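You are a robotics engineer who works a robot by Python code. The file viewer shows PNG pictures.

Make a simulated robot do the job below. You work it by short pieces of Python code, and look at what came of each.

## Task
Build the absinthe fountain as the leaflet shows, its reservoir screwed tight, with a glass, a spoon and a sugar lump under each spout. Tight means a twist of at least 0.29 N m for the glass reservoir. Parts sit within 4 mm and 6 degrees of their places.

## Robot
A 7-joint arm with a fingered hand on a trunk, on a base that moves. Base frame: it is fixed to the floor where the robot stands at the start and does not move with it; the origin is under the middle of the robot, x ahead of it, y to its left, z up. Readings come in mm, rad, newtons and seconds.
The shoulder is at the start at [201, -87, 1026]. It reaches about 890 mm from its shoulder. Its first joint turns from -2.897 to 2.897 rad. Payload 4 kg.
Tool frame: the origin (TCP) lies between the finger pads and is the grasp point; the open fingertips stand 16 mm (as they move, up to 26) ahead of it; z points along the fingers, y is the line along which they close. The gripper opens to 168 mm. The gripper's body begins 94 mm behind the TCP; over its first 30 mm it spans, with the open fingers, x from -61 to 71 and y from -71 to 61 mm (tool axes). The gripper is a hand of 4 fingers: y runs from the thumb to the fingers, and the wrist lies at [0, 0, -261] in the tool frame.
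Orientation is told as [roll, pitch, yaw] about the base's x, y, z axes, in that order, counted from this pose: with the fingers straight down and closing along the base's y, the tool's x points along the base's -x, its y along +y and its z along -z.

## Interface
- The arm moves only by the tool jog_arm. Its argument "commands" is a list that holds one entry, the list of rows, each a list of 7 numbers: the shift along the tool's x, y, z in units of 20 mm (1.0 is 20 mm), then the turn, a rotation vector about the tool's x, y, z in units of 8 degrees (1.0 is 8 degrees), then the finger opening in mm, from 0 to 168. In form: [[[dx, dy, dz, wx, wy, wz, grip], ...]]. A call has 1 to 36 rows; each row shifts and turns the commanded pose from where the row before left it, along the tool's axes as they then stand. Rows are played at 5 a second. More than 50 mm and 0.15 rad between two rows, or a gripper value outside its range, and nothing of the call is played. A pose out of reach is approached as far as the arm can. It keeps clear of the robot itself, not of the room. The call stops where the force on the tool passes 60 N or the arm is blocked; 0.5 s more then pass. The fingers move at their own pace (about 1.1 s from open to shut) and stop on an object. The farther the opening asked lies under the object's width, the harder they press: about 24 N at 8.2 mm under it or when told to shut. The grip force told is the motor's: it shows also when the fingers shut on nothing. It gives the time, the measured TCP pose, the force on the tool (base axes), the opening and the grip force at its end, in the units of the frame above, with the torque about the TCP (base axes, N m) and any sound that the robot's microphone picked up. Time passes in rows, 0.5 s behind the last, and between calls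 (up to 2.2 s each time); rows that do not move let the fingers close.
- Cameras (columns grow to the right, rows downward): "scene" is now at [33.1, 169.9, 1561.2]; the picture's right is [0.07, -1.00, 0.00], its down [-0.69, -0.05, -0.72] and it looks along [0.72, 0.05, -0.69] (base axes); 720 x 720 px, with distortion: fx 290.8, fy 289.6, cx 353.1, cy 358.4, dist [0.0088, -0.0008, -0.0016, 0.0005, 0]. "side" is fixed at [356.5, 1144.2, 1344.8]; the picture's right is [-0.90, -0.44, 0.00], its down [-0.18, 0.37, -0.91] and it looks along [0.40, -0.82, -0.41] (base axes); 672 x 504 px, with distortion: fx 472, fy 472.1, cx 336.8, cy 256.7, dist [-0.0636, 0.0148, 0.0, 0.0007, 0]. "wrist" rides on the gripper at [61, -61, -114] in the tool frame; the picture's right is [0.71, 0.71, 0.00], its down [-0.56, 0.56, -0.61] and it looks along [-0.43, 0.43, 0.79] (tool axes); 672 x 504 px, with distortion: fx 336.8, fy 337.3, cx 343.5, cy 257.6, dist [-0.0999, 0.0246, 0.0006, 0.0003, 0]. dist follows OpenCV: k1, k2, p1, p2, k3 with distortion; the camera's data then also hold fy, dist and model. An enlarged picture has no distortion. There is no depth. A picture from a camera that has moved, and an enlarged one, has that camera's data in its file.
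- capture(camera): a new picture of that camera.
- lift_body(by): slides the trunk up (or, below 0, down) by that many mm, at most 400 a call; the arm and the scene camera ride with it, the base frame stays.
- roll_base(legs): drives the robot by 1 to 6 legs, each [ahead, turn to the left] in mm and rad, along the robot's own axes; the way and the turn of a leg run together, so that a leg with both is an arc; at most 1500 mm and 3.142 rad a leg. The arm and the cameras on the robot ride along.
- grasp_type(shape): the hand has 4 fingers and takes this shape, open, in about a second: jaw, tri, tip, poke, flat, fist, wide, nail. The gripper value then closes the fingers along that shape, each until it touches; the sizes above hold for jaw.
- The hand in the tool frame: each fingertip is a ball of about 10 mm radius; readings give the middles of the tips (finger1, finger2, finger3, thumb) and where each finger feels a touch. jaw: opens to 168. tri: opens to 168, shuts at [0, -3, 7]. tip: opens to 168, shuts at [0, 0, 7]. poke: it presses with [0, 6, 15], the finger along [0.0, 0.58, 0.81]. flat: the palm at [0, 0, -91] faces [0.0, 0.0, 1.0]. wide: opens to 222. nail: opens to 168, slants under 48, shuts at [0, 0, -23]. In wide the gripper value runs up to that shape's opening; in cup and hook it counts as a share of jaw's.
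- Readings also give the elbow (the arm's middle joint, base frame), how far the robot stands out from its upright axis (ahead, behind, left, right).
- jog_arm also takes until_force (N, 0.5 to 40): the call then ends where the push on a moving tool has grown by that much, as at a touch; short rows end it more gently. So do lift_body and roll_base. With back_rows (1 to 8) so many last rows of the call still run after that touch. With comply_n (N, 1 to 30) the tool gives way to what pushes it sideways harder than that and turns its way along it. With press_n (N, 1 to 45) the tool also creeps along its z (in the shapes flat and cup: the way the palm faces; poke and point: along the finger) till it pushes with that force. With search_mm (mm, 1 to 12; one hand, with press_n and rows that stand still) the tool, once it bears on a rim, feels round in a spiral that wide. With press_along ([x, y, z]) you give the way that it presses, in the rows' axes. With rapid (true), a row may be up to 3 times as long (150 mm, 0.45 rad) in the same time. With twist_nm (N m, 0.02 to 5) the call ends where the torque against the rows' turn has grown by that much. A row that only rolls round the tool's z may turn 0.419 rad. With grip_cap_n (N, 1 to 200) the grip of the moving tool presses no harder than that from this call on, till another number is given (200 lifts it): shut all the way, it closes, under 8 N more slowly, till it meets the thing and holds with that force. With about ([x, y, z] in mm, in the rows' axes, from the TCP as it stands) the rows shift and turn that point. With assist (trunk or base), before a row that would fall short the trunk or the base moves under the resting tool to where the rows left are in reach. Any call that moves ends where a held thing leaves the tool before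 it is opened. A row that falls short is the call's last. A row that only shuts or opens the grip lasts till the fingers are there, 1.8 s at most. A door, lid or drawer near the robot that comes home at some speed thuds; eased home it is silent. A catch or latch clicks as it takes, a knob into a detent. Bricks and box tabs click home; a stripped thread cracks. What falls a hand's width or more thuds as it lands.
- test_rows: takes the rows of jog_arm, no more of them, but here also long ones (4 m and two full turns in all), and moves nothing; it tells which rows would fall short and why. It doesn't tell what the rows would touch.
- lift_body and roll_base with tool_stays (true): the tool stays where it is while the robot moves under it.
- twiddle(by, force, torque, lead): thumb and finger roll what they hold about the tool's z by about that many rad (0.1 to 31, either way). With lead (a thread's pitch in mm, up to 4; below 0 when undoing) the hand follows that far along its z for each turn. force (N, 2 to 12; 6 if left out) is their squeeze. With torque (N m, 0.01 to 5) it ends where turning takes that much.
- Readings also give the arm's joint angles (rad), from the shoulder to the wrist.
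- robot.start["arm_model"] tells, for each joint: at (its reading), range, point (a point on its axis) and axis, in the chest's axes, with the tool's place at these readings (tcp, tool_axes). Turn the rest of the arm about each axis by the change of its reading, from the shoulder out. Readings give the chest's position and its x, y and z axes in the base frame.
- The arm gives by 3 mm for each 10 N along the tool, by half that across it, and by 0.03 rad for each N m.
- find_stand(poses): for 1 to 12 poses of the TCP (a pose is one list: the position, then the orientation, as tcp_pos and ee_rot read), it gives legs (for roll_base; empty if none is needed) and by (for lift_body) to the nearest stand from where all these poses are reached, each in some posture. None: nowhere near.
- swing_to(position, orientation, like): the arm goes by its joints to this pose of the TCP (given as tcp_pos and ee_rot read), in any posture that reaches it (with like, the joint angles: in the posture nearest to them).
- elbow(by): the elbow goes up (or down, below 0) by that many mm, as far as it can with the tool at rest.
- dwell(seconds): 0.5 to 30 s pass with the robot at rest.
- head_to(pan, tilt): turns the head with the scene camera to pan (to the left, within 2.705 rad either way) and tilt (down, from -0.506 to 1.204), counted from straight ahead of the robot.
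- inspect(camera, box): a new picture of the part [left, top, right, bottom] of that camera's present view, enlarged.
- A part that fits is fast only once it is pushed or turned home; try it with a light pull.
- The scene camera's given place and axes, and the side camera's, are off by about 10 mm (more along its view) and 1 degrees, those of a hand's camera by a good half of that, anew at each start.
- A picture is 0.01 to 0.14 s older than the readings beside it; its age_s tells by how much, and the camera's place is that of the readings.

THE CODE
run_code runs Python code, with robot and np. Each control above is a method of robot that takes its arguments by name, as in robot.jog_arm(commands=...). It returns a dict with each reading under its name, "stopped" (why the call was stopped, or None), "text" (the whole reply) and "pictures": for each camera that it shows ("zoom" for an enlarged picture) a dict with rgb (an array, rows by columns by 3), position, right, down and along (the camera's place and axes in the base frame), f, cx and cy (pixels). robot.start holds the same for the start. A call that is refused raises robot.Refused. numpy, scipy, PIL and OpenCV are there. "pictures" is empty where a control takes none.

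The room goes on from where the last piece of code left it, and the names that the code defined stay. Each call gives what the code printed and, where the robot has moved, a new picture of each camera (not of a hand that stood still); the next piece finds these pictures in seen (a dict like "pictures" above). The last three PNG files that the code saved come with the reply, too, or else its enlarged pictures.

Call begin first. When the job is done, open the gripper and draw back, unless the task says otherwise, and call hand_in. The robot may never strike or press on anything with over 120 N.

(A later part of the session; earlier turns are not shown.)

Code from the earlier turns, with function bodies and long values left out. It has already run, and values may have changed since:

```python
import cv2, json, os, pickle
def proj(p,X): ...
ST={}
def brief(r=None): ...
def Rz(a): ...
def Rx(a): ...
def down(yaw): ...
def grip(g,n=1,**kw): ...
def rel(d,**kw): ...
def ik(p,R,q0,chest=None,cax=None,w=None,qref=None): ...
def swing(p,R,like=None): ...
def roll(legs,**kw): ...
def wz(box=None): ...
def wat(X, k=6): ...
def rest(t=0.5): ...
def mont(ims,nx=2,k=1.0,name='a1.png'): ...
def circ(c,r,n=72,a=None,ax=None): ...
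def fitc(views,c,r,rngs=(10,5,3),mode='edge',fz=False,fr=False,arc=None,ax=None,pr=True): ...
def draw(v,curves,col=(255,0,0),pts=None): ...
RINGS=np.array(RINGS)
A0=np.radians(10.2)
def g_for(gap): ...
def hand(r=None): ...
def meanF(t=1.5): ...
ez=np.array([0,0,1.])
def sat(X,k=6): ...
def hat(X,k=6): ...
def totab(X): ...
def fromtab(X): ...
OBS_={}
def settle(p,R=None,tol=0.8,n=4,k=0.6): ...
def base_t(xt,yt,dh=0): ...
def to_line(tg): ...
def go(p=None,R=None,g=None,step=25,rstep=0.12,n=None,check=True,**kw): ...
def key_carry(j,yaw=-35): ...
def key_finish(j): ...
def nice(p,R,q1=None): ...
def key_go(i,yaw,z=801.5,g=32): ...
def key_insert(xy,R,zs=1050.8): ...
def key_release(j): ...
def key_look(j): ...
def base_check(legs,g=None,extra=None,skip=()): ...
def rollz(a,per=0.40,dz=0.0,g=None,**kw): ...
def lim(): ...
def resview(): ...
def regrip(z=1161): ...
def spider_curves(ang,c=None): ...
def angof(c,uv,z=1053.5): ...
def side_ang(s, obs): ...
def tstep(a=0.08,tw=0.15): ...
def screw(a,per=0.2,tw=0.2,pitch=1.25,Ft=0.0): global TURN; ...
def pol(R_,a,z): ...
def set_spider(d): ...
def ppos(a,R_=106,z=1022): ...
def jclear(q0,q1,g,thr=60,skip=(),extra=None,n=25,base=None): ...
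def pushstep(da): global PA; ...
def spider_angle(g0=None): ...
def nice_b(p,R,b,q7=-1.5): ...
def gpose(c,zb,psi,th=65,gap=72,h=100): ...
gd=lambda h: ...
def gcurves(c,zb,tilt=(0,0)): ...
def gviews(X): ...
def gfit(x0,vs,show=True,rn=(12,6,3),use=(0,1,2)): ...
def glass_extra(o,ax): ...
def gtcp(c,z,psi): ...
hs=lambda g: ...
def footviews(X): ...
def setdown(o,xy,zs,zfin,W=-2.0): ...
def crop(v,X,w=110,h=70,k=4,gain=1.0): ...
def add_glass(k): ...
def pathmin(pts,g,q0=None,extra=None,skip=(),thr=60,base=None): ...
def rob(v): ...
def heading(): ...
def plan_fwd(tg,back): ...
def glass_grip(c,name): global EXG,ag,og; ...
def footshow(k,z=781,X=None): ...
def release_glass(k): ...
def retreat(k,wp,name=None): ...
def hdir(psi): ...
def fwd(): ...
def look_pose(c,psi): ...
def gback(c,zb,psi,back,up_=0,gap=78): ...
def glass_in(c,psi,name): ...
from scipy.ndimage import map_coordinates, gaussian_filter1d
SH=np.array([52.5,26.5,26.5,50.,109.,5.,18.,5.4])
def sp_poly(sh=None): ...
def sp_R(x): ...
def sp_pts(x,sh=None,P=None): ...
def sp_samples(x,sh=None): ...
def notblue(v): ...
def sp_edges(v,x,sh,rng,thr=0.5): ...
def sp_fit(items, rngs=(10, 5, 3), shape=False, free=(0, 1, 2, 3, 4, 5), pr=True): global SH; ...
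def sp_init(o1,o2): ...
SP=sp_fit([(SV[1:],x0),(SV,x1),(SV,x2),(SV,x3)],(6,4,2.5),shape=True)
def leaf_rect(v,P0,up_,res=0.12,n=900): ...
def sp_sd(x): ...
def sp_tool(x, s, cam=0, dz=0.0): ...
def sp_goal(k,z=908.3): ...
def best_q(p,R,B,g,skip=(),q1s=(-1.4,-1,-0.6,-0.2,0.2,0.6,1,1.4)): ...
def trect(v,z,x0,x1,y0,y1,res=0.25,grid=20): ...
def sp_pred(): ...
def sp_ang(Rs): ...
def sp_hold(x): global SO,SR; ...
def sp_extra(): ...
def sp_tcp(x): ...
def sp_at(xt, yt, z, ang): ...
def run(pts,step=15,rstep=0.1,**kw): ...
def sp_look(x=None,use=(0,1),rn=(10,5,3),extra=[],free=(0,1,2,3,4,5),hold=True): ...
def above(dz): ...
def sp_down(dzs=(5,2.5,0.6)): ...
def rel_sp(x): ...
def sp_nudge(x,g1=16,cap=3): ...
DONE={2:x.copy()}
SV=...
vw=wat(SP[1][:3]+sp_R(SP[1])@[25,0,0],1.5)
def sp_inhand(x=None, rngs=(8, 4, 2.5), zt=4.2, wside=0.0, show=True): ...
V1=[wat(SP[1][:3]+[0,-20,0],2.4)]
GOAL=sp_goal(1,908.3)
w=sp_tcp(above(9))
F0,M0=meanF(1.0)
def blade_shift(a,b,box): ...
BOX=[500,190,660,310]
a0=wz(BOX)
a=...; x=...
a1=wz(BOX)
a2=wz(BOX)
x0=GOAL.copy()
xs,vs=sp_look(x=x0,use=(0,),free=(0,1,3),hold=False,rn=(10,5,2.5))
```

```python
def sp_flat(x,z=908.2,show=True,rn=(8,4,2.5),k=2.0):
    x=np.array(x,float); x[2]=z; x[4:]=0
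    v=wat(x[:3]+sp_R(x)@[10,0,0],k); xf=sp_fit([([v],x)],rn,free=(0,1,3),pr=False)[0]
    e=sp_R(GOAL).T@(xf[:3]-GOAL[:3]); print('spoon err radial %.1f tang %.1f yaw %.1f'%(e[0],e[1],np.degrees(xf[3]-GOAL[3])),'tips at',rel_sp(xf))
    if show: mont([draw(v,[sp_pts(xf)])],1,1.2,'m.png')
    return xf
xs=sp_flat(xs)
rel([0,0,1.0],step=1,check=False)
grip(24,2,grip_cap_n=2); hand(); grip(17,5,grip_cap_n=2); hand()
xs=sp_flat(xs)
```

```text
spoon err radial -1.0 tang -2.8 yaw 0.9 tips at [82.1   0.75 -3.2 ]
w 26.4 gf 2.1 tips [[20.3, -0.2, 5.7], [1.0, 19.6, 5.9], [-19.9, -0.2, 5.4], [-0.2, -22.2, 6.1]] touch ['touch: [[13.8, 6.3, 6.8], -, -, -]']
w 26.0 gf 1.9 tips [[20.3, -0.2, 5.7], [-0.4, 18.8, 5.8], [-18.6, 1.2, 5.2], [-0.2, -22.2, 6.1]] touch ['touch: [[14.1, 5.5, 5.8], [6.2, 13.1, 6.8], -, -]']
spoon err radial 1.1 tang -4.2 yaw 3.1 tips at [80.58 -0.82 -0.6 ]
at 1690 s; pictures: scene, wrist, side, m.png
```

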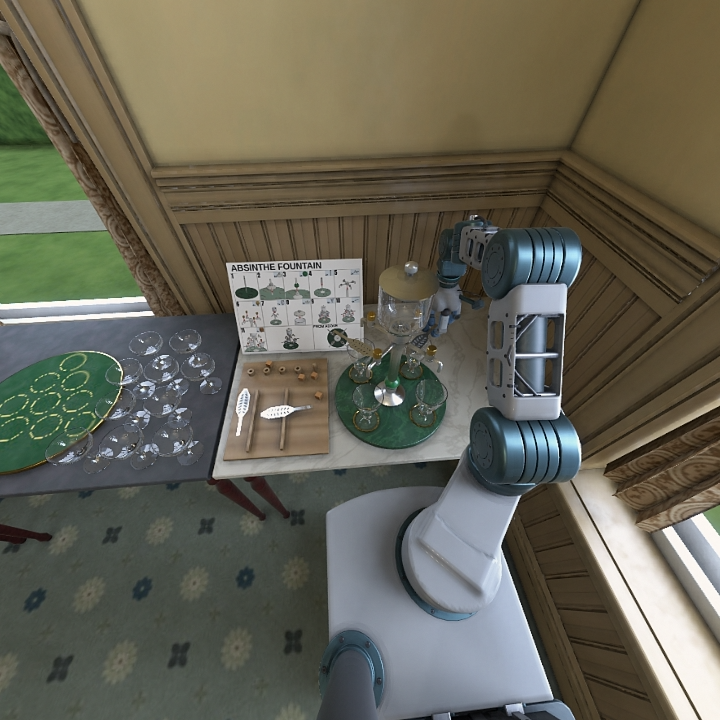

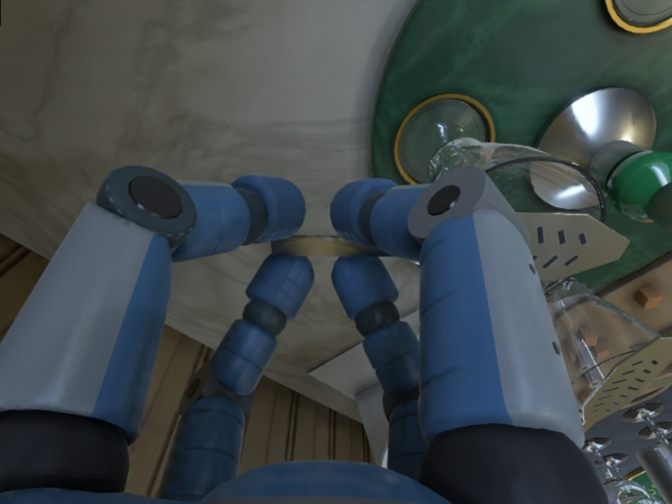

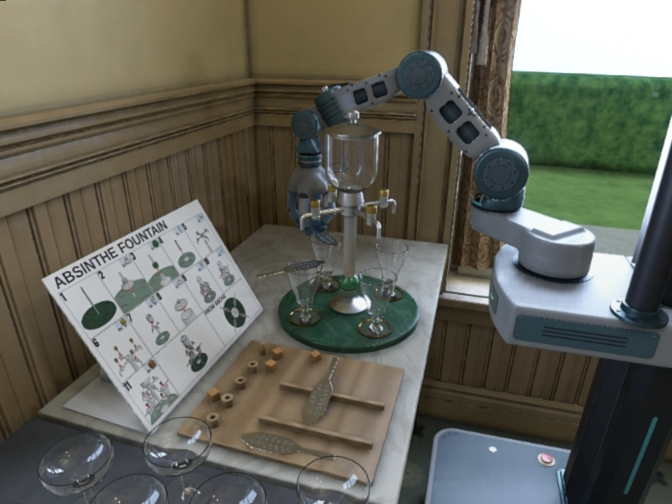

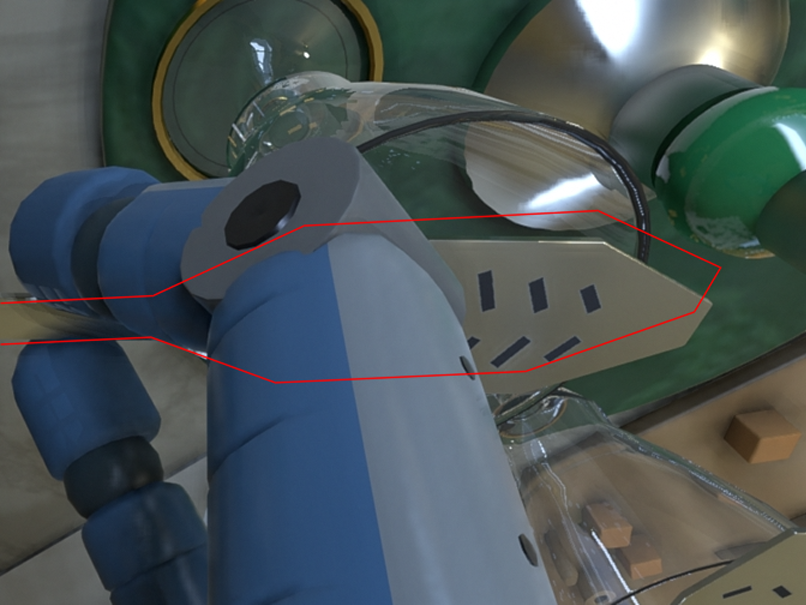

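```python
def sp_score(v,x):
    # mean edge strength along the outline
    g=cv2.GaussianBlur(np.asarray(v['rgb']).astype(np.float32),(0,0),1.2)
    A,B=sp_samples(x,SH); u=proj(v,A); u2=proj(v,B) if np.shape(B)==np.shape(A) and np.abs(B).max()>50 else proj(v,A+B)
    t=u2-u; t/=np.linalg.norm(t,axis=1)[:,None]; n=np.c_[t[:,1],-t[:,0]]
    ok=(u[:,0]>4)&(u[:,0]<g.shape[1]-5)&(u[:,1]>4)&(u[:,1]<g.shape[0]-5)
    s=lambda P:np.stack([map_coordinates(g[...,k],[P[:,1],P[:,0]],order=1) for k in range(3)],1)
    d=np.linalg.norm(s(u+2*n)-s(u-2*n),axis=1)
    return float((np.minimum(d,25)*ok).mean())
def sp_flat(x,z=908.2,show=True,rn=(8,4,2.5),k=2.0):
    x=np.array(x,float); x[2]=z; x[4:]=0
    v=wat(x[:3]+sp_R(x)@[10,0,0],k); best=None
    for dt,dy in [(0,0),(3,-2),(-3,2),(3,0),(-3,0),(6,-4),(-6,4)]:
        x0=x.copy(); x0[:3]+=sp_R(x)@[0,dt,0]; x0[3]+=np.radians(dy)
        xf=sp_fit([([v],x0)],rn,free=(0,1,3),pr=False)[0]; sc=sp_score(v,xf)
        if best is None or sc>best[0]: best=(sc,xf)
    xf=best[1]
    e=sp_R(GOAL).T@(xf[:3]-GOAL[:3]); print('score %.1f spoon err radial %.1f tang %.1f yaw %.1f'%(best[0],e[0],e[1],np.degrees(xf[3]-GOAL[3])),'tips at',rel_sp(xf))
    if show: mont([draw(v,[sp_pts(xf)])],1,1.2,'m.png')
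    return xf
xs=sp_flat(GOAL)
```

```text
score 12.7 spoon err radial -1.8 tang 0.1 yaw -1.0 tips at [83.36  0.76 -0.6 ]
at 1692 s; pictures: m.png
```

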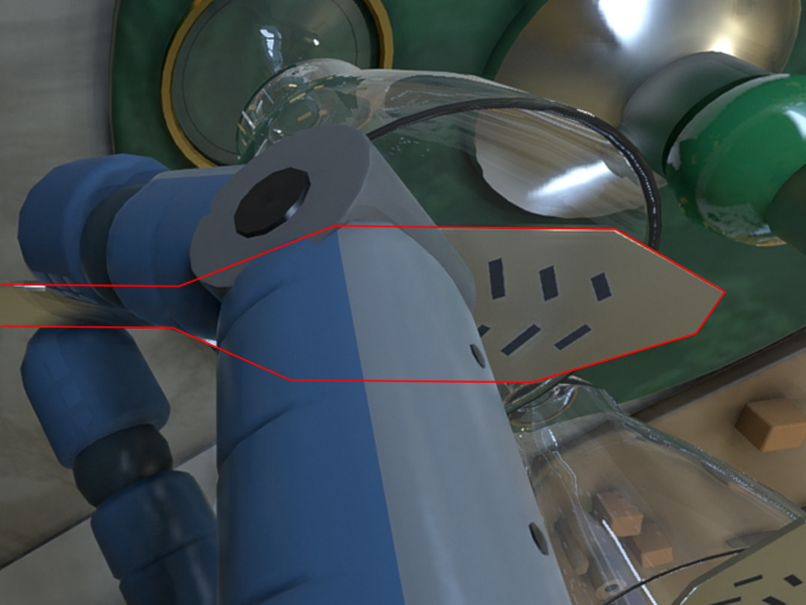

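```python
grip(16,4,grip_cap_n=3); hand(); xs=sp_flat(xs,show=False)
d=GOAL[:3]-xs[:3]; d[2]=0; d+=hdir(-45)*0.5; print(d)
rel(d,step=0.7,check=False); rest(0.5); xs=sp_flat(xs+np.r_[d,0,0,0])
```

```text
w 26.3 gf 3.6 tips [[19.1, -0.2, 5.3], [-0.1, 19.1, 4.8], [-18.6, 1.2, 5.2], [-0.2, -20.3, 4.7]] touch ['touch: [[12.9, 6.3, 4.4], [6.0, 12.7, 5.0], [-11.4, -6.0, 4.9], [-5.0, -14.5, 4.6]]']
score 12.1 spoon err radial -1.6 tang 0.5 yaw -1.0 tips at [83.18  0.32 -0.6 ]
[ 1.47 -1.58  0.  ]
score 11.9 spoon err radial -0.1 tang 0.8 yaw -1.0 tips at [82.92  0.16 -1.2 ]
at 1696 s; pictures: scene, wrist, side, m.png
```

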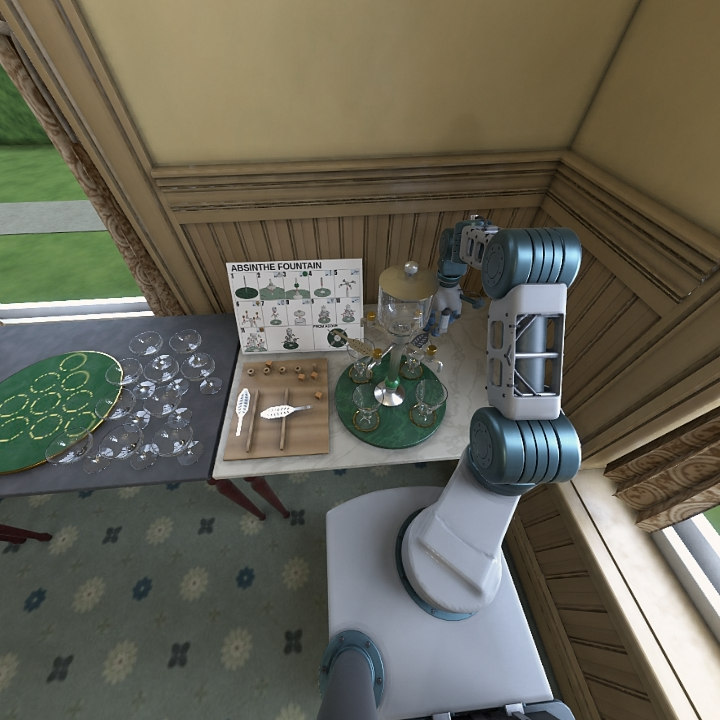

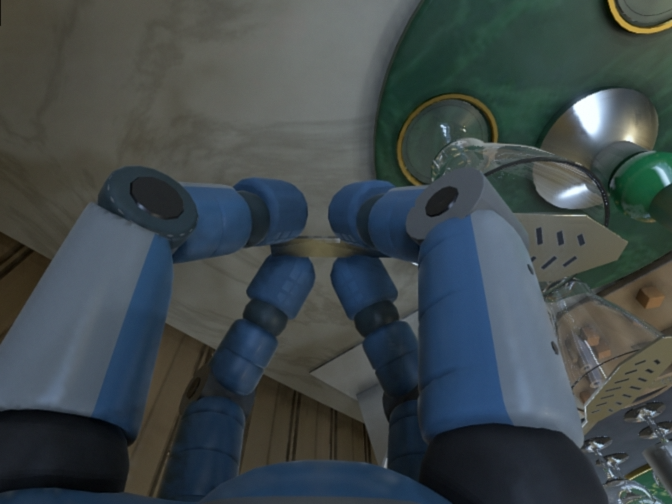

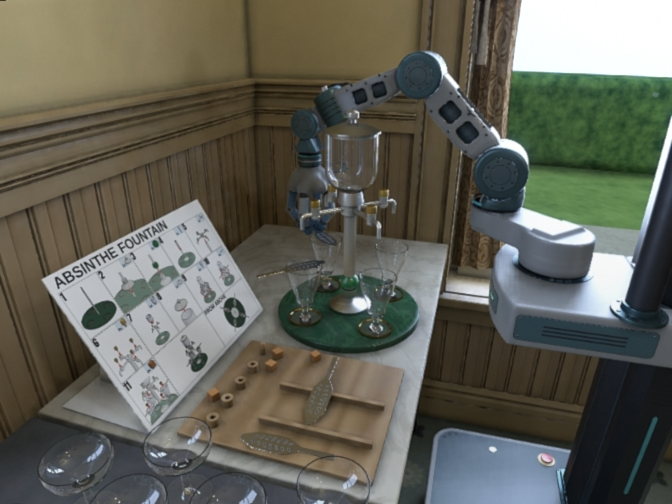

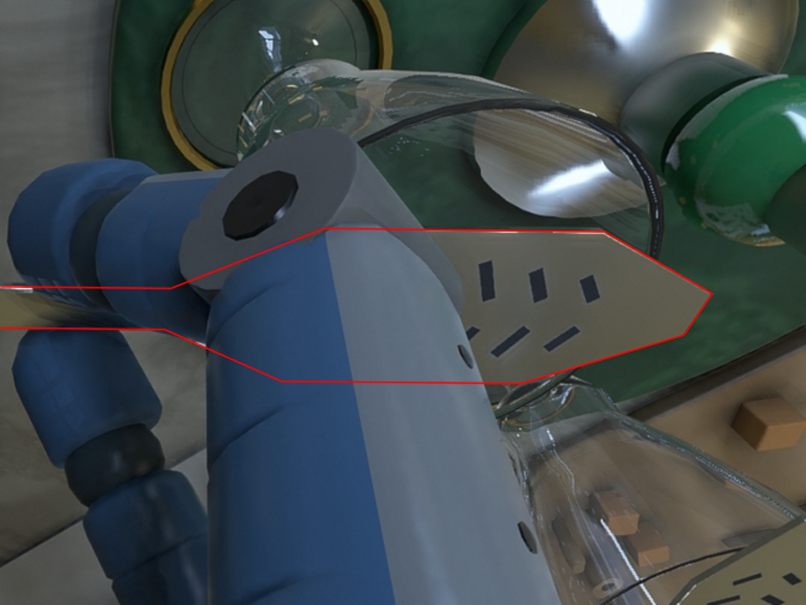

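```python
grip(30,3); grip(42,2); hand(); xs=sp_flat(xs)
```

```text
w 43.2 gf 0.1 tips [[29.7, 0.3, 6.1], [0.2, 29.9, 5.6], [-31.0, -0.3, 5.5], [0.1, -31.5, 6.4]] touch []
score 11.4 spoon err radial -0.5 tang 0.6 yaw -1.3 tips at [83.32  0.72 -1.2 ]
at 1698 s; pictures: scene, wrist, side, m.png
```

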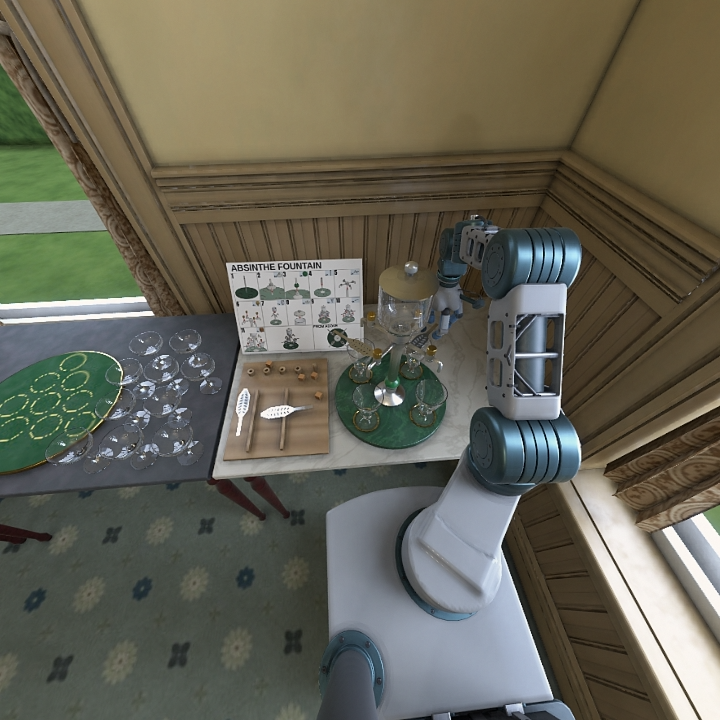

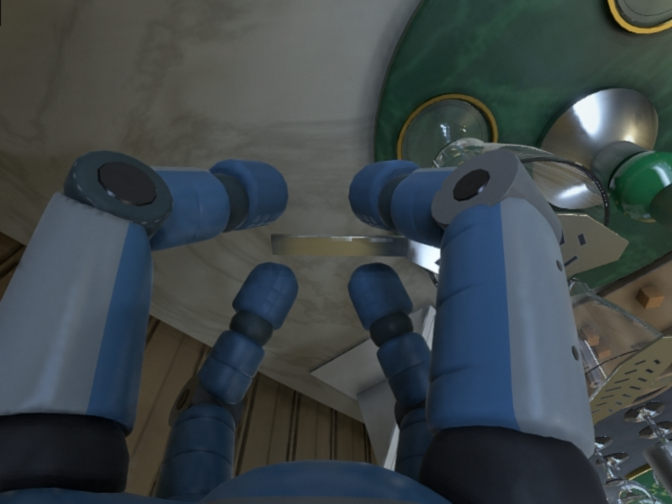

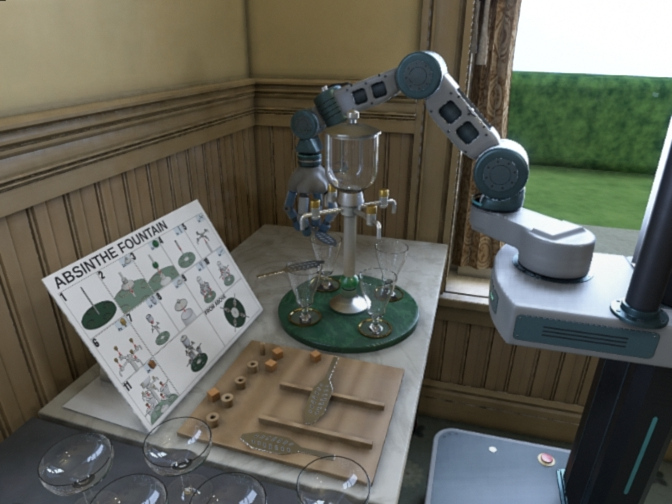

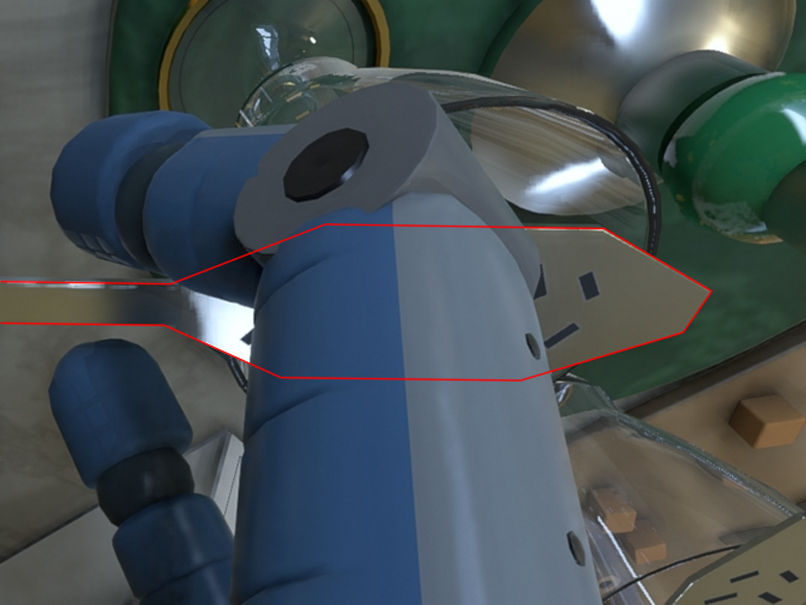

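```python
DONE[1]=xs.copy(); OBS_['S1']=sp_sd(xs)
p0,R_=ST['p'].copy(),ST['R'].copy()
way=[(p0,R_),(p0+ez*28+hdir(-45)*3,R_),(p0+ez*40+hdir(-45)*35,R_),sp_at(190,-215,960,-60),sp_at(150,-280,965,-70)]
print(pathmin(way,42,thr=60))
go(*way[1],step=5,until_force=4); go(*way[2],step=10)
v=wat(GOAL[:3]+[0,0,-20],1.8)
xs2=sp_fit([([v],xs)],(8,4,2.5),free=(0,1,3))[0]; r1=fitc([v],np.r_[GOAL[:2]+[1,-1],906.3],38.8,rngs=(10,6,4),mode='dark',fz=True,fr=True); r2=fitc([v],RINGS[1][:3],35.2,rngs=(10,5,3),mode='gold',fz=True,fr=True)
print('spoon-ring',xs2[:2]-r2[:2],'spoon-rim',xs2[:2]-r1[:2])
mont([draw(v,[sp_pts(xs2),circ(r1[:3],38.8),circ(r2[:3],35.2)])],1,1.6,'m.png')
```

```text
([(4.6, 'S1', 't3'), (16.2, 'G1', 'f1'), (27.4, 'spider', 'palm'), (47.6, 'res', 'fore'), (52.0, 'kk0', 'palm')], np.float64(0.0), array([ 0.75, -0.38,  0.73,  1.12, -0.05,  1.3 , -1.45]))
spoon tab [ 82.41 -83.85 908.2 ] yaw_t -46.2 pitch 0.0 roll 0.0
med px 0.21 24
fit [857.25 179.19 906.3   38.8 ] med px 0.75 46
fit [855.28 180.91 779.54  35.2 ] med px 0.26 62
spoon-ring [ 2.08 -1.34] spoon-rim [0.11 0.39]
at 1701 s; pictures: scene, wrist, side, m.png
```

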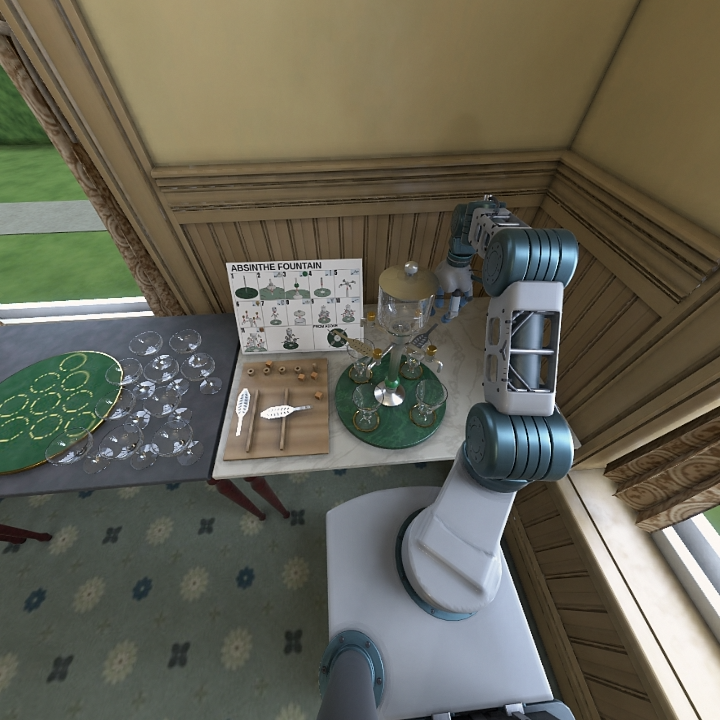

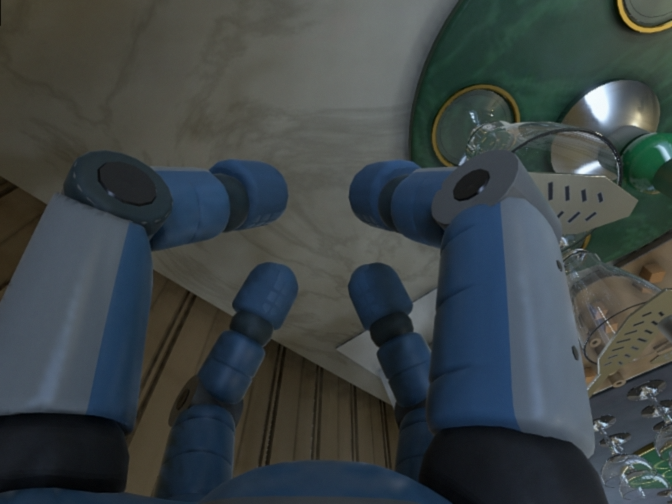

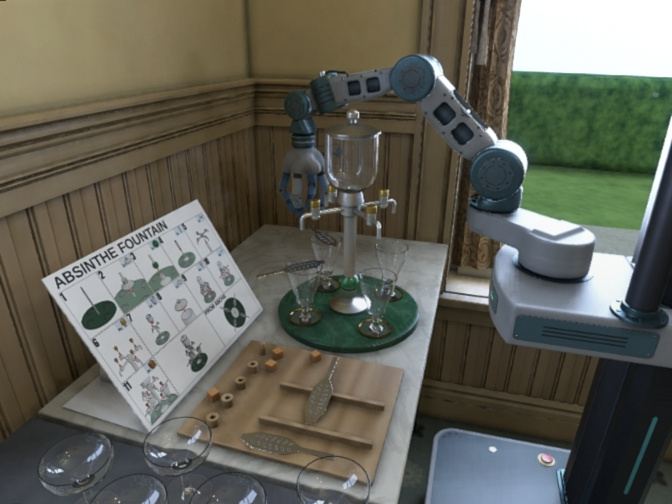

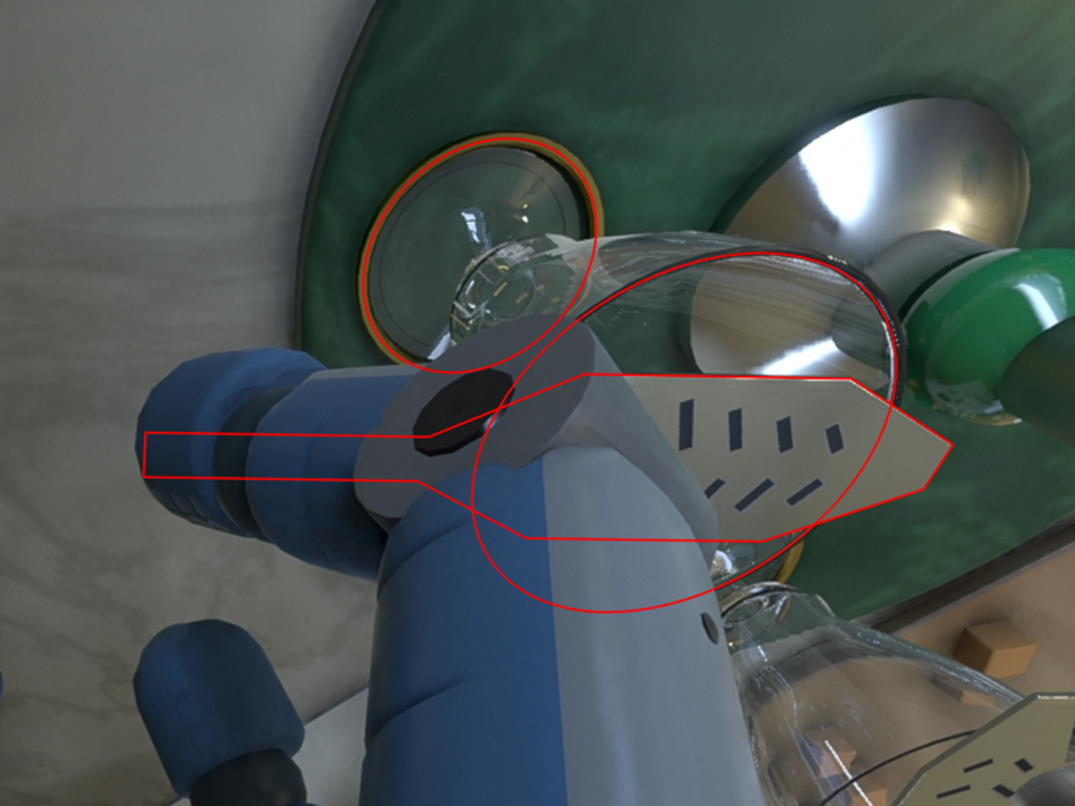

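```python
run(way[3:],step=15); brief()
legs=[[-500,0]]; ok=base_check(legs,g=42); print(ok)
if ok: roll(legs)
x0=np.r_[fromtab([-33.5,334.5,781]),A0+np.radians(-90.3),np.radians(10),0]
for vv in (V1,V1+[vw],V1+[vw]+SV[:2]):
    xx=sp_fit([(vv,x0)],(12,6,3),free=(0,1,2,3,4))[0]; print('tip z',(xx[:3]+sp_R(xx)@[-51.6,0,0])[2],'handle84',totab(xx[:3]+sp_R(xx)@[84,0,0]))
mont([draw(v_,[sp_pts(xx)]) for v_ in V1+[vw]+SV[:2]],2,1.2,'m.png')
```

```text
t 1703.9 tcp [959.6  -2.4 968.3] rot [0.011, 0.014, -0.262] F [-0.1  0.2  0. ] M [0.0, 0.0, 0.02] w 43.2 gf 0.2 q [0.72, -0.35, 0.74, 1.12, -0.05, 1.3, -1.45] 
base ymin -276 xmin -1246 leg 152 [] end [-984.95   -8.1 ] 0.005
True
base [-223.0, 63.8, 0.178]
spoon tab [-33.91 334.88 781.58] yaw_t -90.8 pitch 10.1 roll 0.0
med px 0.38 62
tip z 772.5120106299917 handle84 [-35.09 252.19 796.35]
spoon tab [-33.62 334.54 780.8 ] yaw_t -90.5 pitch 8.9 roll 0.0
med px 0.98 112
tip z 772.8552431050111 handle84 [-34.39 251.54 793.74]
spoon tab [-33.45 334.66 779.94] yaw_t -90.6 pitch 8.8 roll 0.0
med px 0.87 209
tip z 772.0829256069264 handle84 [-34.3  251.65 792.73]
at 1707 s; pictures: scene, wrist, side, m.png
```

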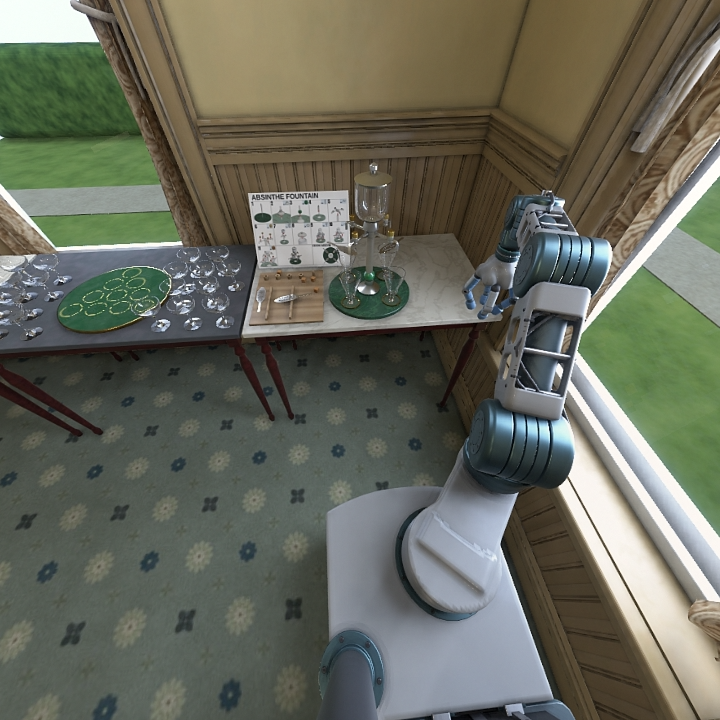

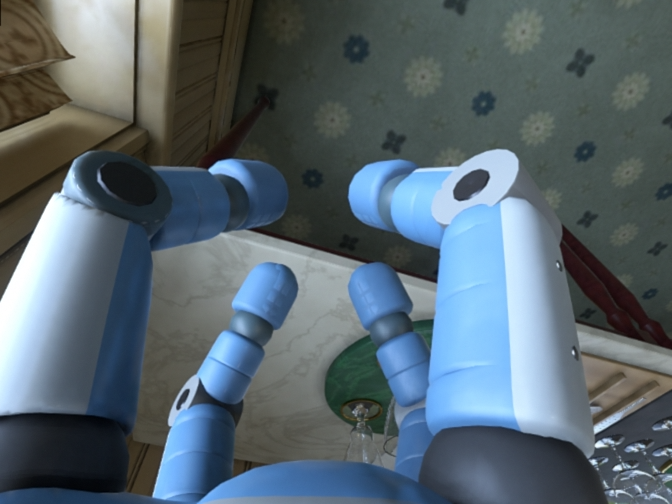

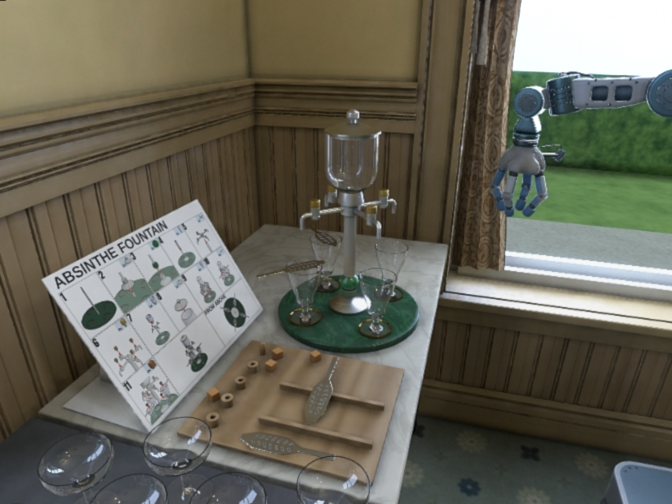

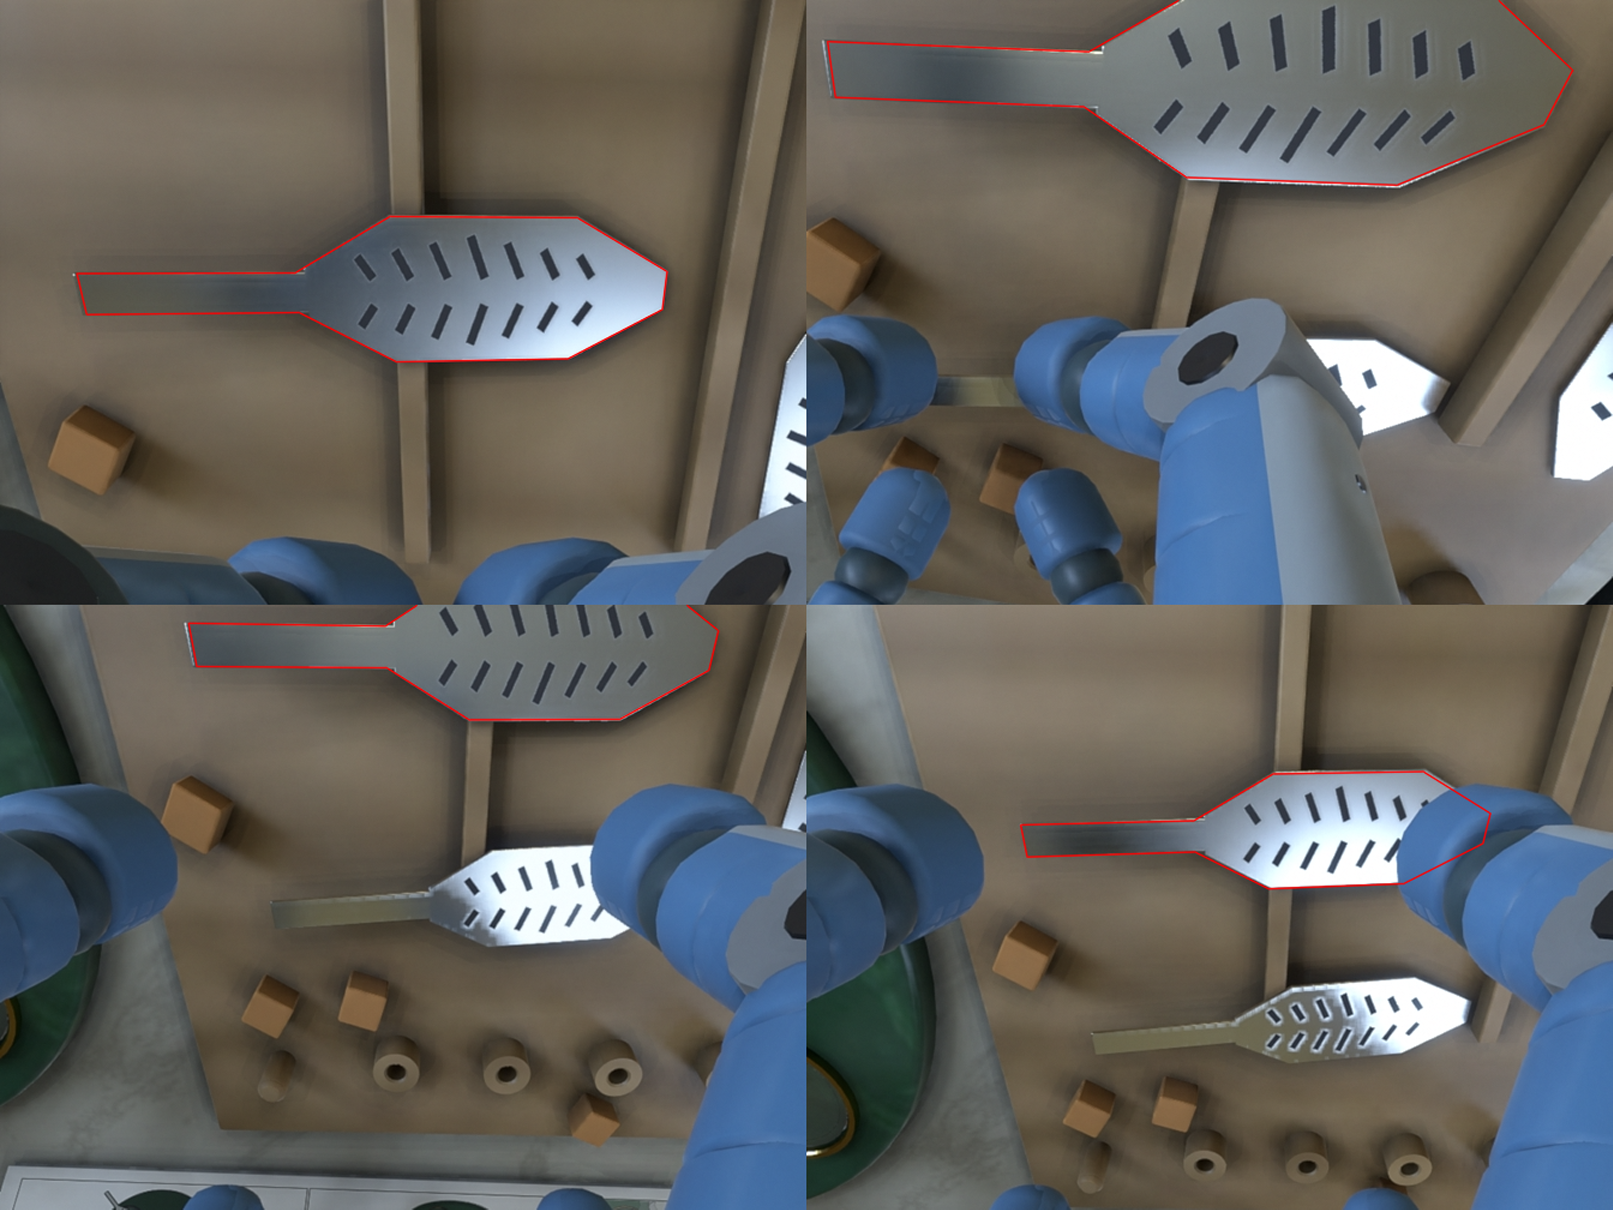

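```python
x=np.r_[fromtab([-33.8,334.7,781.2]),A0+np.radians(-90.6),np.radians(9.8),0]; SP[1]=x.copy(); OBS_['sp1']=sp_sd(x)
p,R=sp_tool(x,84,0)
for xt in (-520,-600):
    print('pick',xt); [print('  ',o) for o in best_q(p,R,base_t(xt,-4),g_for(20),skip=('sp1','tray','table'),q1s=(-1,-0.6,-0.2))]
G0_=sp_goal(0); pg,Rg=sp_tool(G0_,84,0)
for xt in (-620,-700):
    print('place',xt); [print('  ',o) for o in best_q(pg,Rg,base_t(xt,-4),21,skip=('G0',),q1s=(-0.2,0.2,0.6,1))]
```

```text
pick -520
   (80, array([-1.  ,  0.52,  0.69,  1.91,  0.18,  0.62, -1.96]), [(14.3, 'lump3', 't3'), (26.6, 'railR', 'f1'), (49.6, 'G3', 'cam')])
   (80, array([-0.6 , -0.06,  0.65,  1.99,  0.16,  0.6 , -1.77]), [(14.3, 'lump3', 't3'), (26.6, 'railR', 'f1'), (49.6, 'G3', 'cam')])
   (80, array([-0.2 , -0.62,  0.7 ,  1.9 ,  0.15,  0.67, -1.61]), [(14.3, 'lump3', 't3'), (26.6, 'railR', 'f1'), (49.6, 'G3', 'cam')])
pick -600
   (80, array([-1.  ,  0.59,  0.89,  1.5 ,  0.23,  0.81, -2.1 ]), [(14.3, 'lump3', 't3'), (26.6, 'railR', 'f1'), (49.6, 'G3', 'cam')])
   (80, array([-0.6 ,  0.05,  0.82,  1.64,  0.2 ,  0.76, -1.93]), [(14.3, 'lump3', 't3'), (26.6, 'railR', 'f1'), (49.6, 'G3', 'cam')])
   (80, array([-0.2 , -0.5 ,  0.85,  1.57,  0.19,  0.82, -1.78]), [(14.3, 'lump3', 't3'), (26.6, 'railR', 'f1'), (49.6, 'G3', 'cam')])
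place -620
   (80, array([-0.2 ,  0.78,  0.18,  2.19,  0.  ,  0.77, -2.16]), [(24.1, 'spider', 'palm'), (48.8, 'kk3', 'palm')])
   (80, array([ 0.2 ,  0.18,  0.08,  2.32,  0.  ,  0.74, -1.96]), [(24.1, 'spider', 'palm'), (48.8, 'kk3', 'palm')])
   (80, array([ 0.6 , -0.45,  0.11,  2.28,  0.  ,  0.74, -1.72]), [(24.1, 'spider', 'palm'), (48.8, 'kk3', 'palm')])
   (80, array([ 1.  , -1.01,  0.25,  2.1 ,  0.  ,  0.8 , -1.56]), [(24.1, 'spider', 'palm'), (48.8, 'kk3', 'palm')])
place -700
   (80, array([-0.2 ,  0.67,  0.4 ,  1.87,  0.  ,  0.87, -2.04]), [(24.1, 'spider', 'palm'), (48.8, 'kk3', 'palm')])
   (80, array([ 0.2 ,  0.1 ,  0.32,  1.99,  0.  ,  0.83, -1.87]), [(24.1, 'spider', 'palm'), (48.8, 'kk3', 'palm')])
   (80, array([ 0.6 , -0.48,  0.36,  1.93,  0.  ,  0.85, -1.69]), [(24.1, 'spider', 'palm'), (48.8, 'kk3', 'palm')])
   (80, array([ 1.  , -1.01,  0.5 ,  1.7 ,  0.  ,  0.93, -1.56]), [(24.1, 'spider', 'palm'), (48.8, 'kk3', 'palm')])
at 1707 s; pictures: none, as the robot has not moved
```

```python
def bt(): 
    b=np.array(ST['robot x, y, heading']); return totab([b[0],b[1],0])
def rel_to_base(p,R,tg):
    # pose now that becomes (p,R) once the base stands at tg
    b=np.array(ST['robot x, y, heading'],float); D=Rz(b[2]-tg[2])
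    return np.r_[b[:2],0]+D@(np.array(p)-np.r_[tg[:2],0]),D@R
tg=base_t(-560,-4)
pp=fromtab([-34,320,900]); Rl=down(A0+np.radians(-90.6-225))
pa,Ra=rel_to_base(pp,Rl,tg)
q,e=ik(pa,Ra,np.array([-0.6,0,0.6,1.6,0,0.8,-1.8]),w=[30,1,0,0,1,0,0]); print(q,e)
c=jclear(ST['joint angles'],q,42,thr=150)
if c>80:
    swing(pa,Ra,like=q); brief(); legs=to_line(tg); ok=base_check(legs); print(ok)
    if ok: roll(legs); print(bt()); brief()
```

```text
[-0.6  -0.01  0.51  1.76  0.    0.88 -1.74] 2.145179034153421e-06
jclear [(145.8, 'G0', 'k2', np.float64(0.33))]
t 1709.6 tcp [238.3 476.4 900.3] rot [-0.003, 0.003, 0.952] F [-0.3 -0.3  0.2] M [0.01, -0.02, 0.03] w 43.2 gf 0.1 q [-0.58, -0.03, 0.51, 1.75, 0.01, 0.88, -1.73] 
base ymin -275 xmin -1261 leg 188 [] end [-560.   -4.] 0.0
True
base [208.3, 143.4, 0.186]
[-562.79   -4.51    0.  ]
t 1712.8 tcp [669.2 562.  899.2] rot [-0.002, 0.004, 0.962] F [-0.2 -1.  -0.4] M [0.0, 0.0, 0.0] w 43.2 gf 0.0 q [-0.58, -0.03, 0.51, 1.75, 0.0, 0.88, -1.73]
at 1713 s; pictures: scene, wrist, side
```

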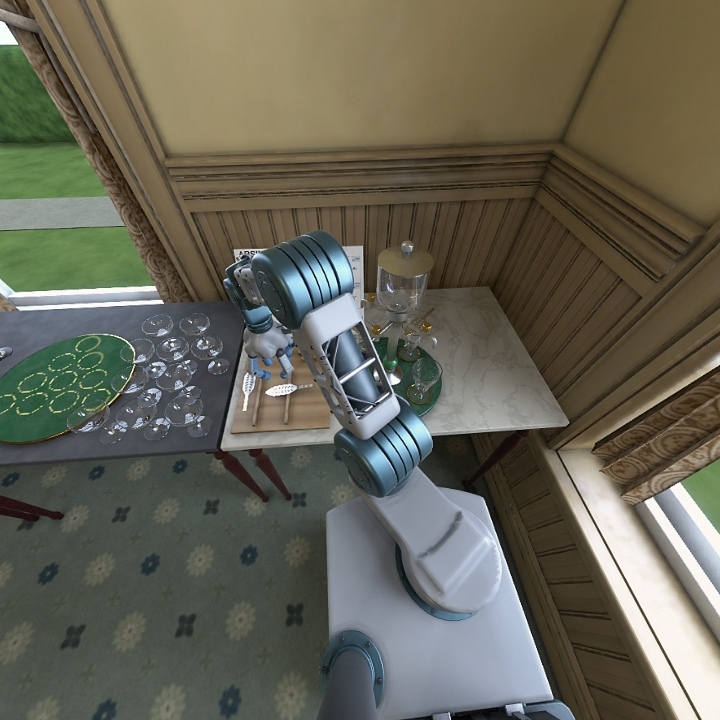

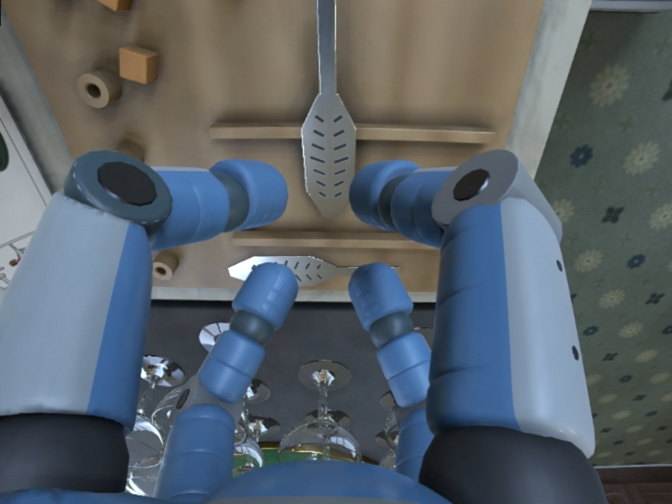

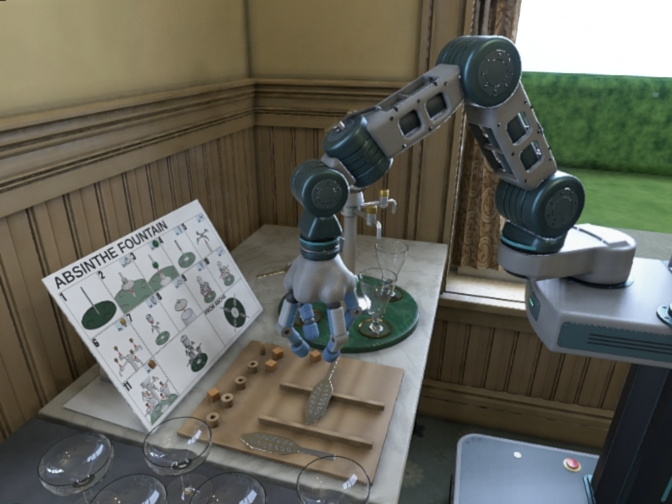

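```python
va=wat(x[:3]+sp_R(x)@[25,0,0],1.9)
p,R=sp_tool(x,84,0)
way=[(ST['p'],ST['R']),(p-R[:,2]*70,R),(p-R[:,2]*35,R)]
print(pathmin(way,42,thr=60))
run(way[1:],step=12); settle(*way[2]); vb=wat(x[:3]+sp_R(x)@[25,0,0],1.9)
for vv in ([va,vb],[va,vb]+V1):
    xx=sp_fit([(vv,x)],(10,5,3),free=(0,1,2,3,4))[0]; print('tip z',(xx[:3]+sp_R(xx)@[-51.6,0,0])[2],'handle84',totab(xx[:3]+sp_R(xx)@[84,0,0]))
mont([draw(v_,[sp_pts(xx)]) for v_ in (va,vb)],2,1.2,'m.png')
```

```text
([(26.9, 'sp1', 't1'), (41.6, 'lump3', 't3'), (43.6, 'railR', 't1'), (44.3, 'tray', 't1'), (54.0, 'table', 't1')], np.float64(0.0), array([-0.55, -0.05,  0.64,  1.83,  0.19,  0.76, -1.85]))
settled [-0.6  -0.51  1.2 ] [-0.003, -0.003, 0.0]
spoon tab [-33.79 334.52 780.39] yaw_t -90.8 pitch 10.4 roll 0.0
med px 0.52 112
tip z 771.0911120502416 handle84 [-34.92 251.9  795.52]
spoon tab [-33.76 334.67 780.51] yaw_t -90.8 pitch 10.4 roll 0.0
med px 0.55 174
tip z 771.2369923171514 handle84 [-34.93 252.04 795.61]
at 1718 s; pictures: scene, wrist, side, m.png
```

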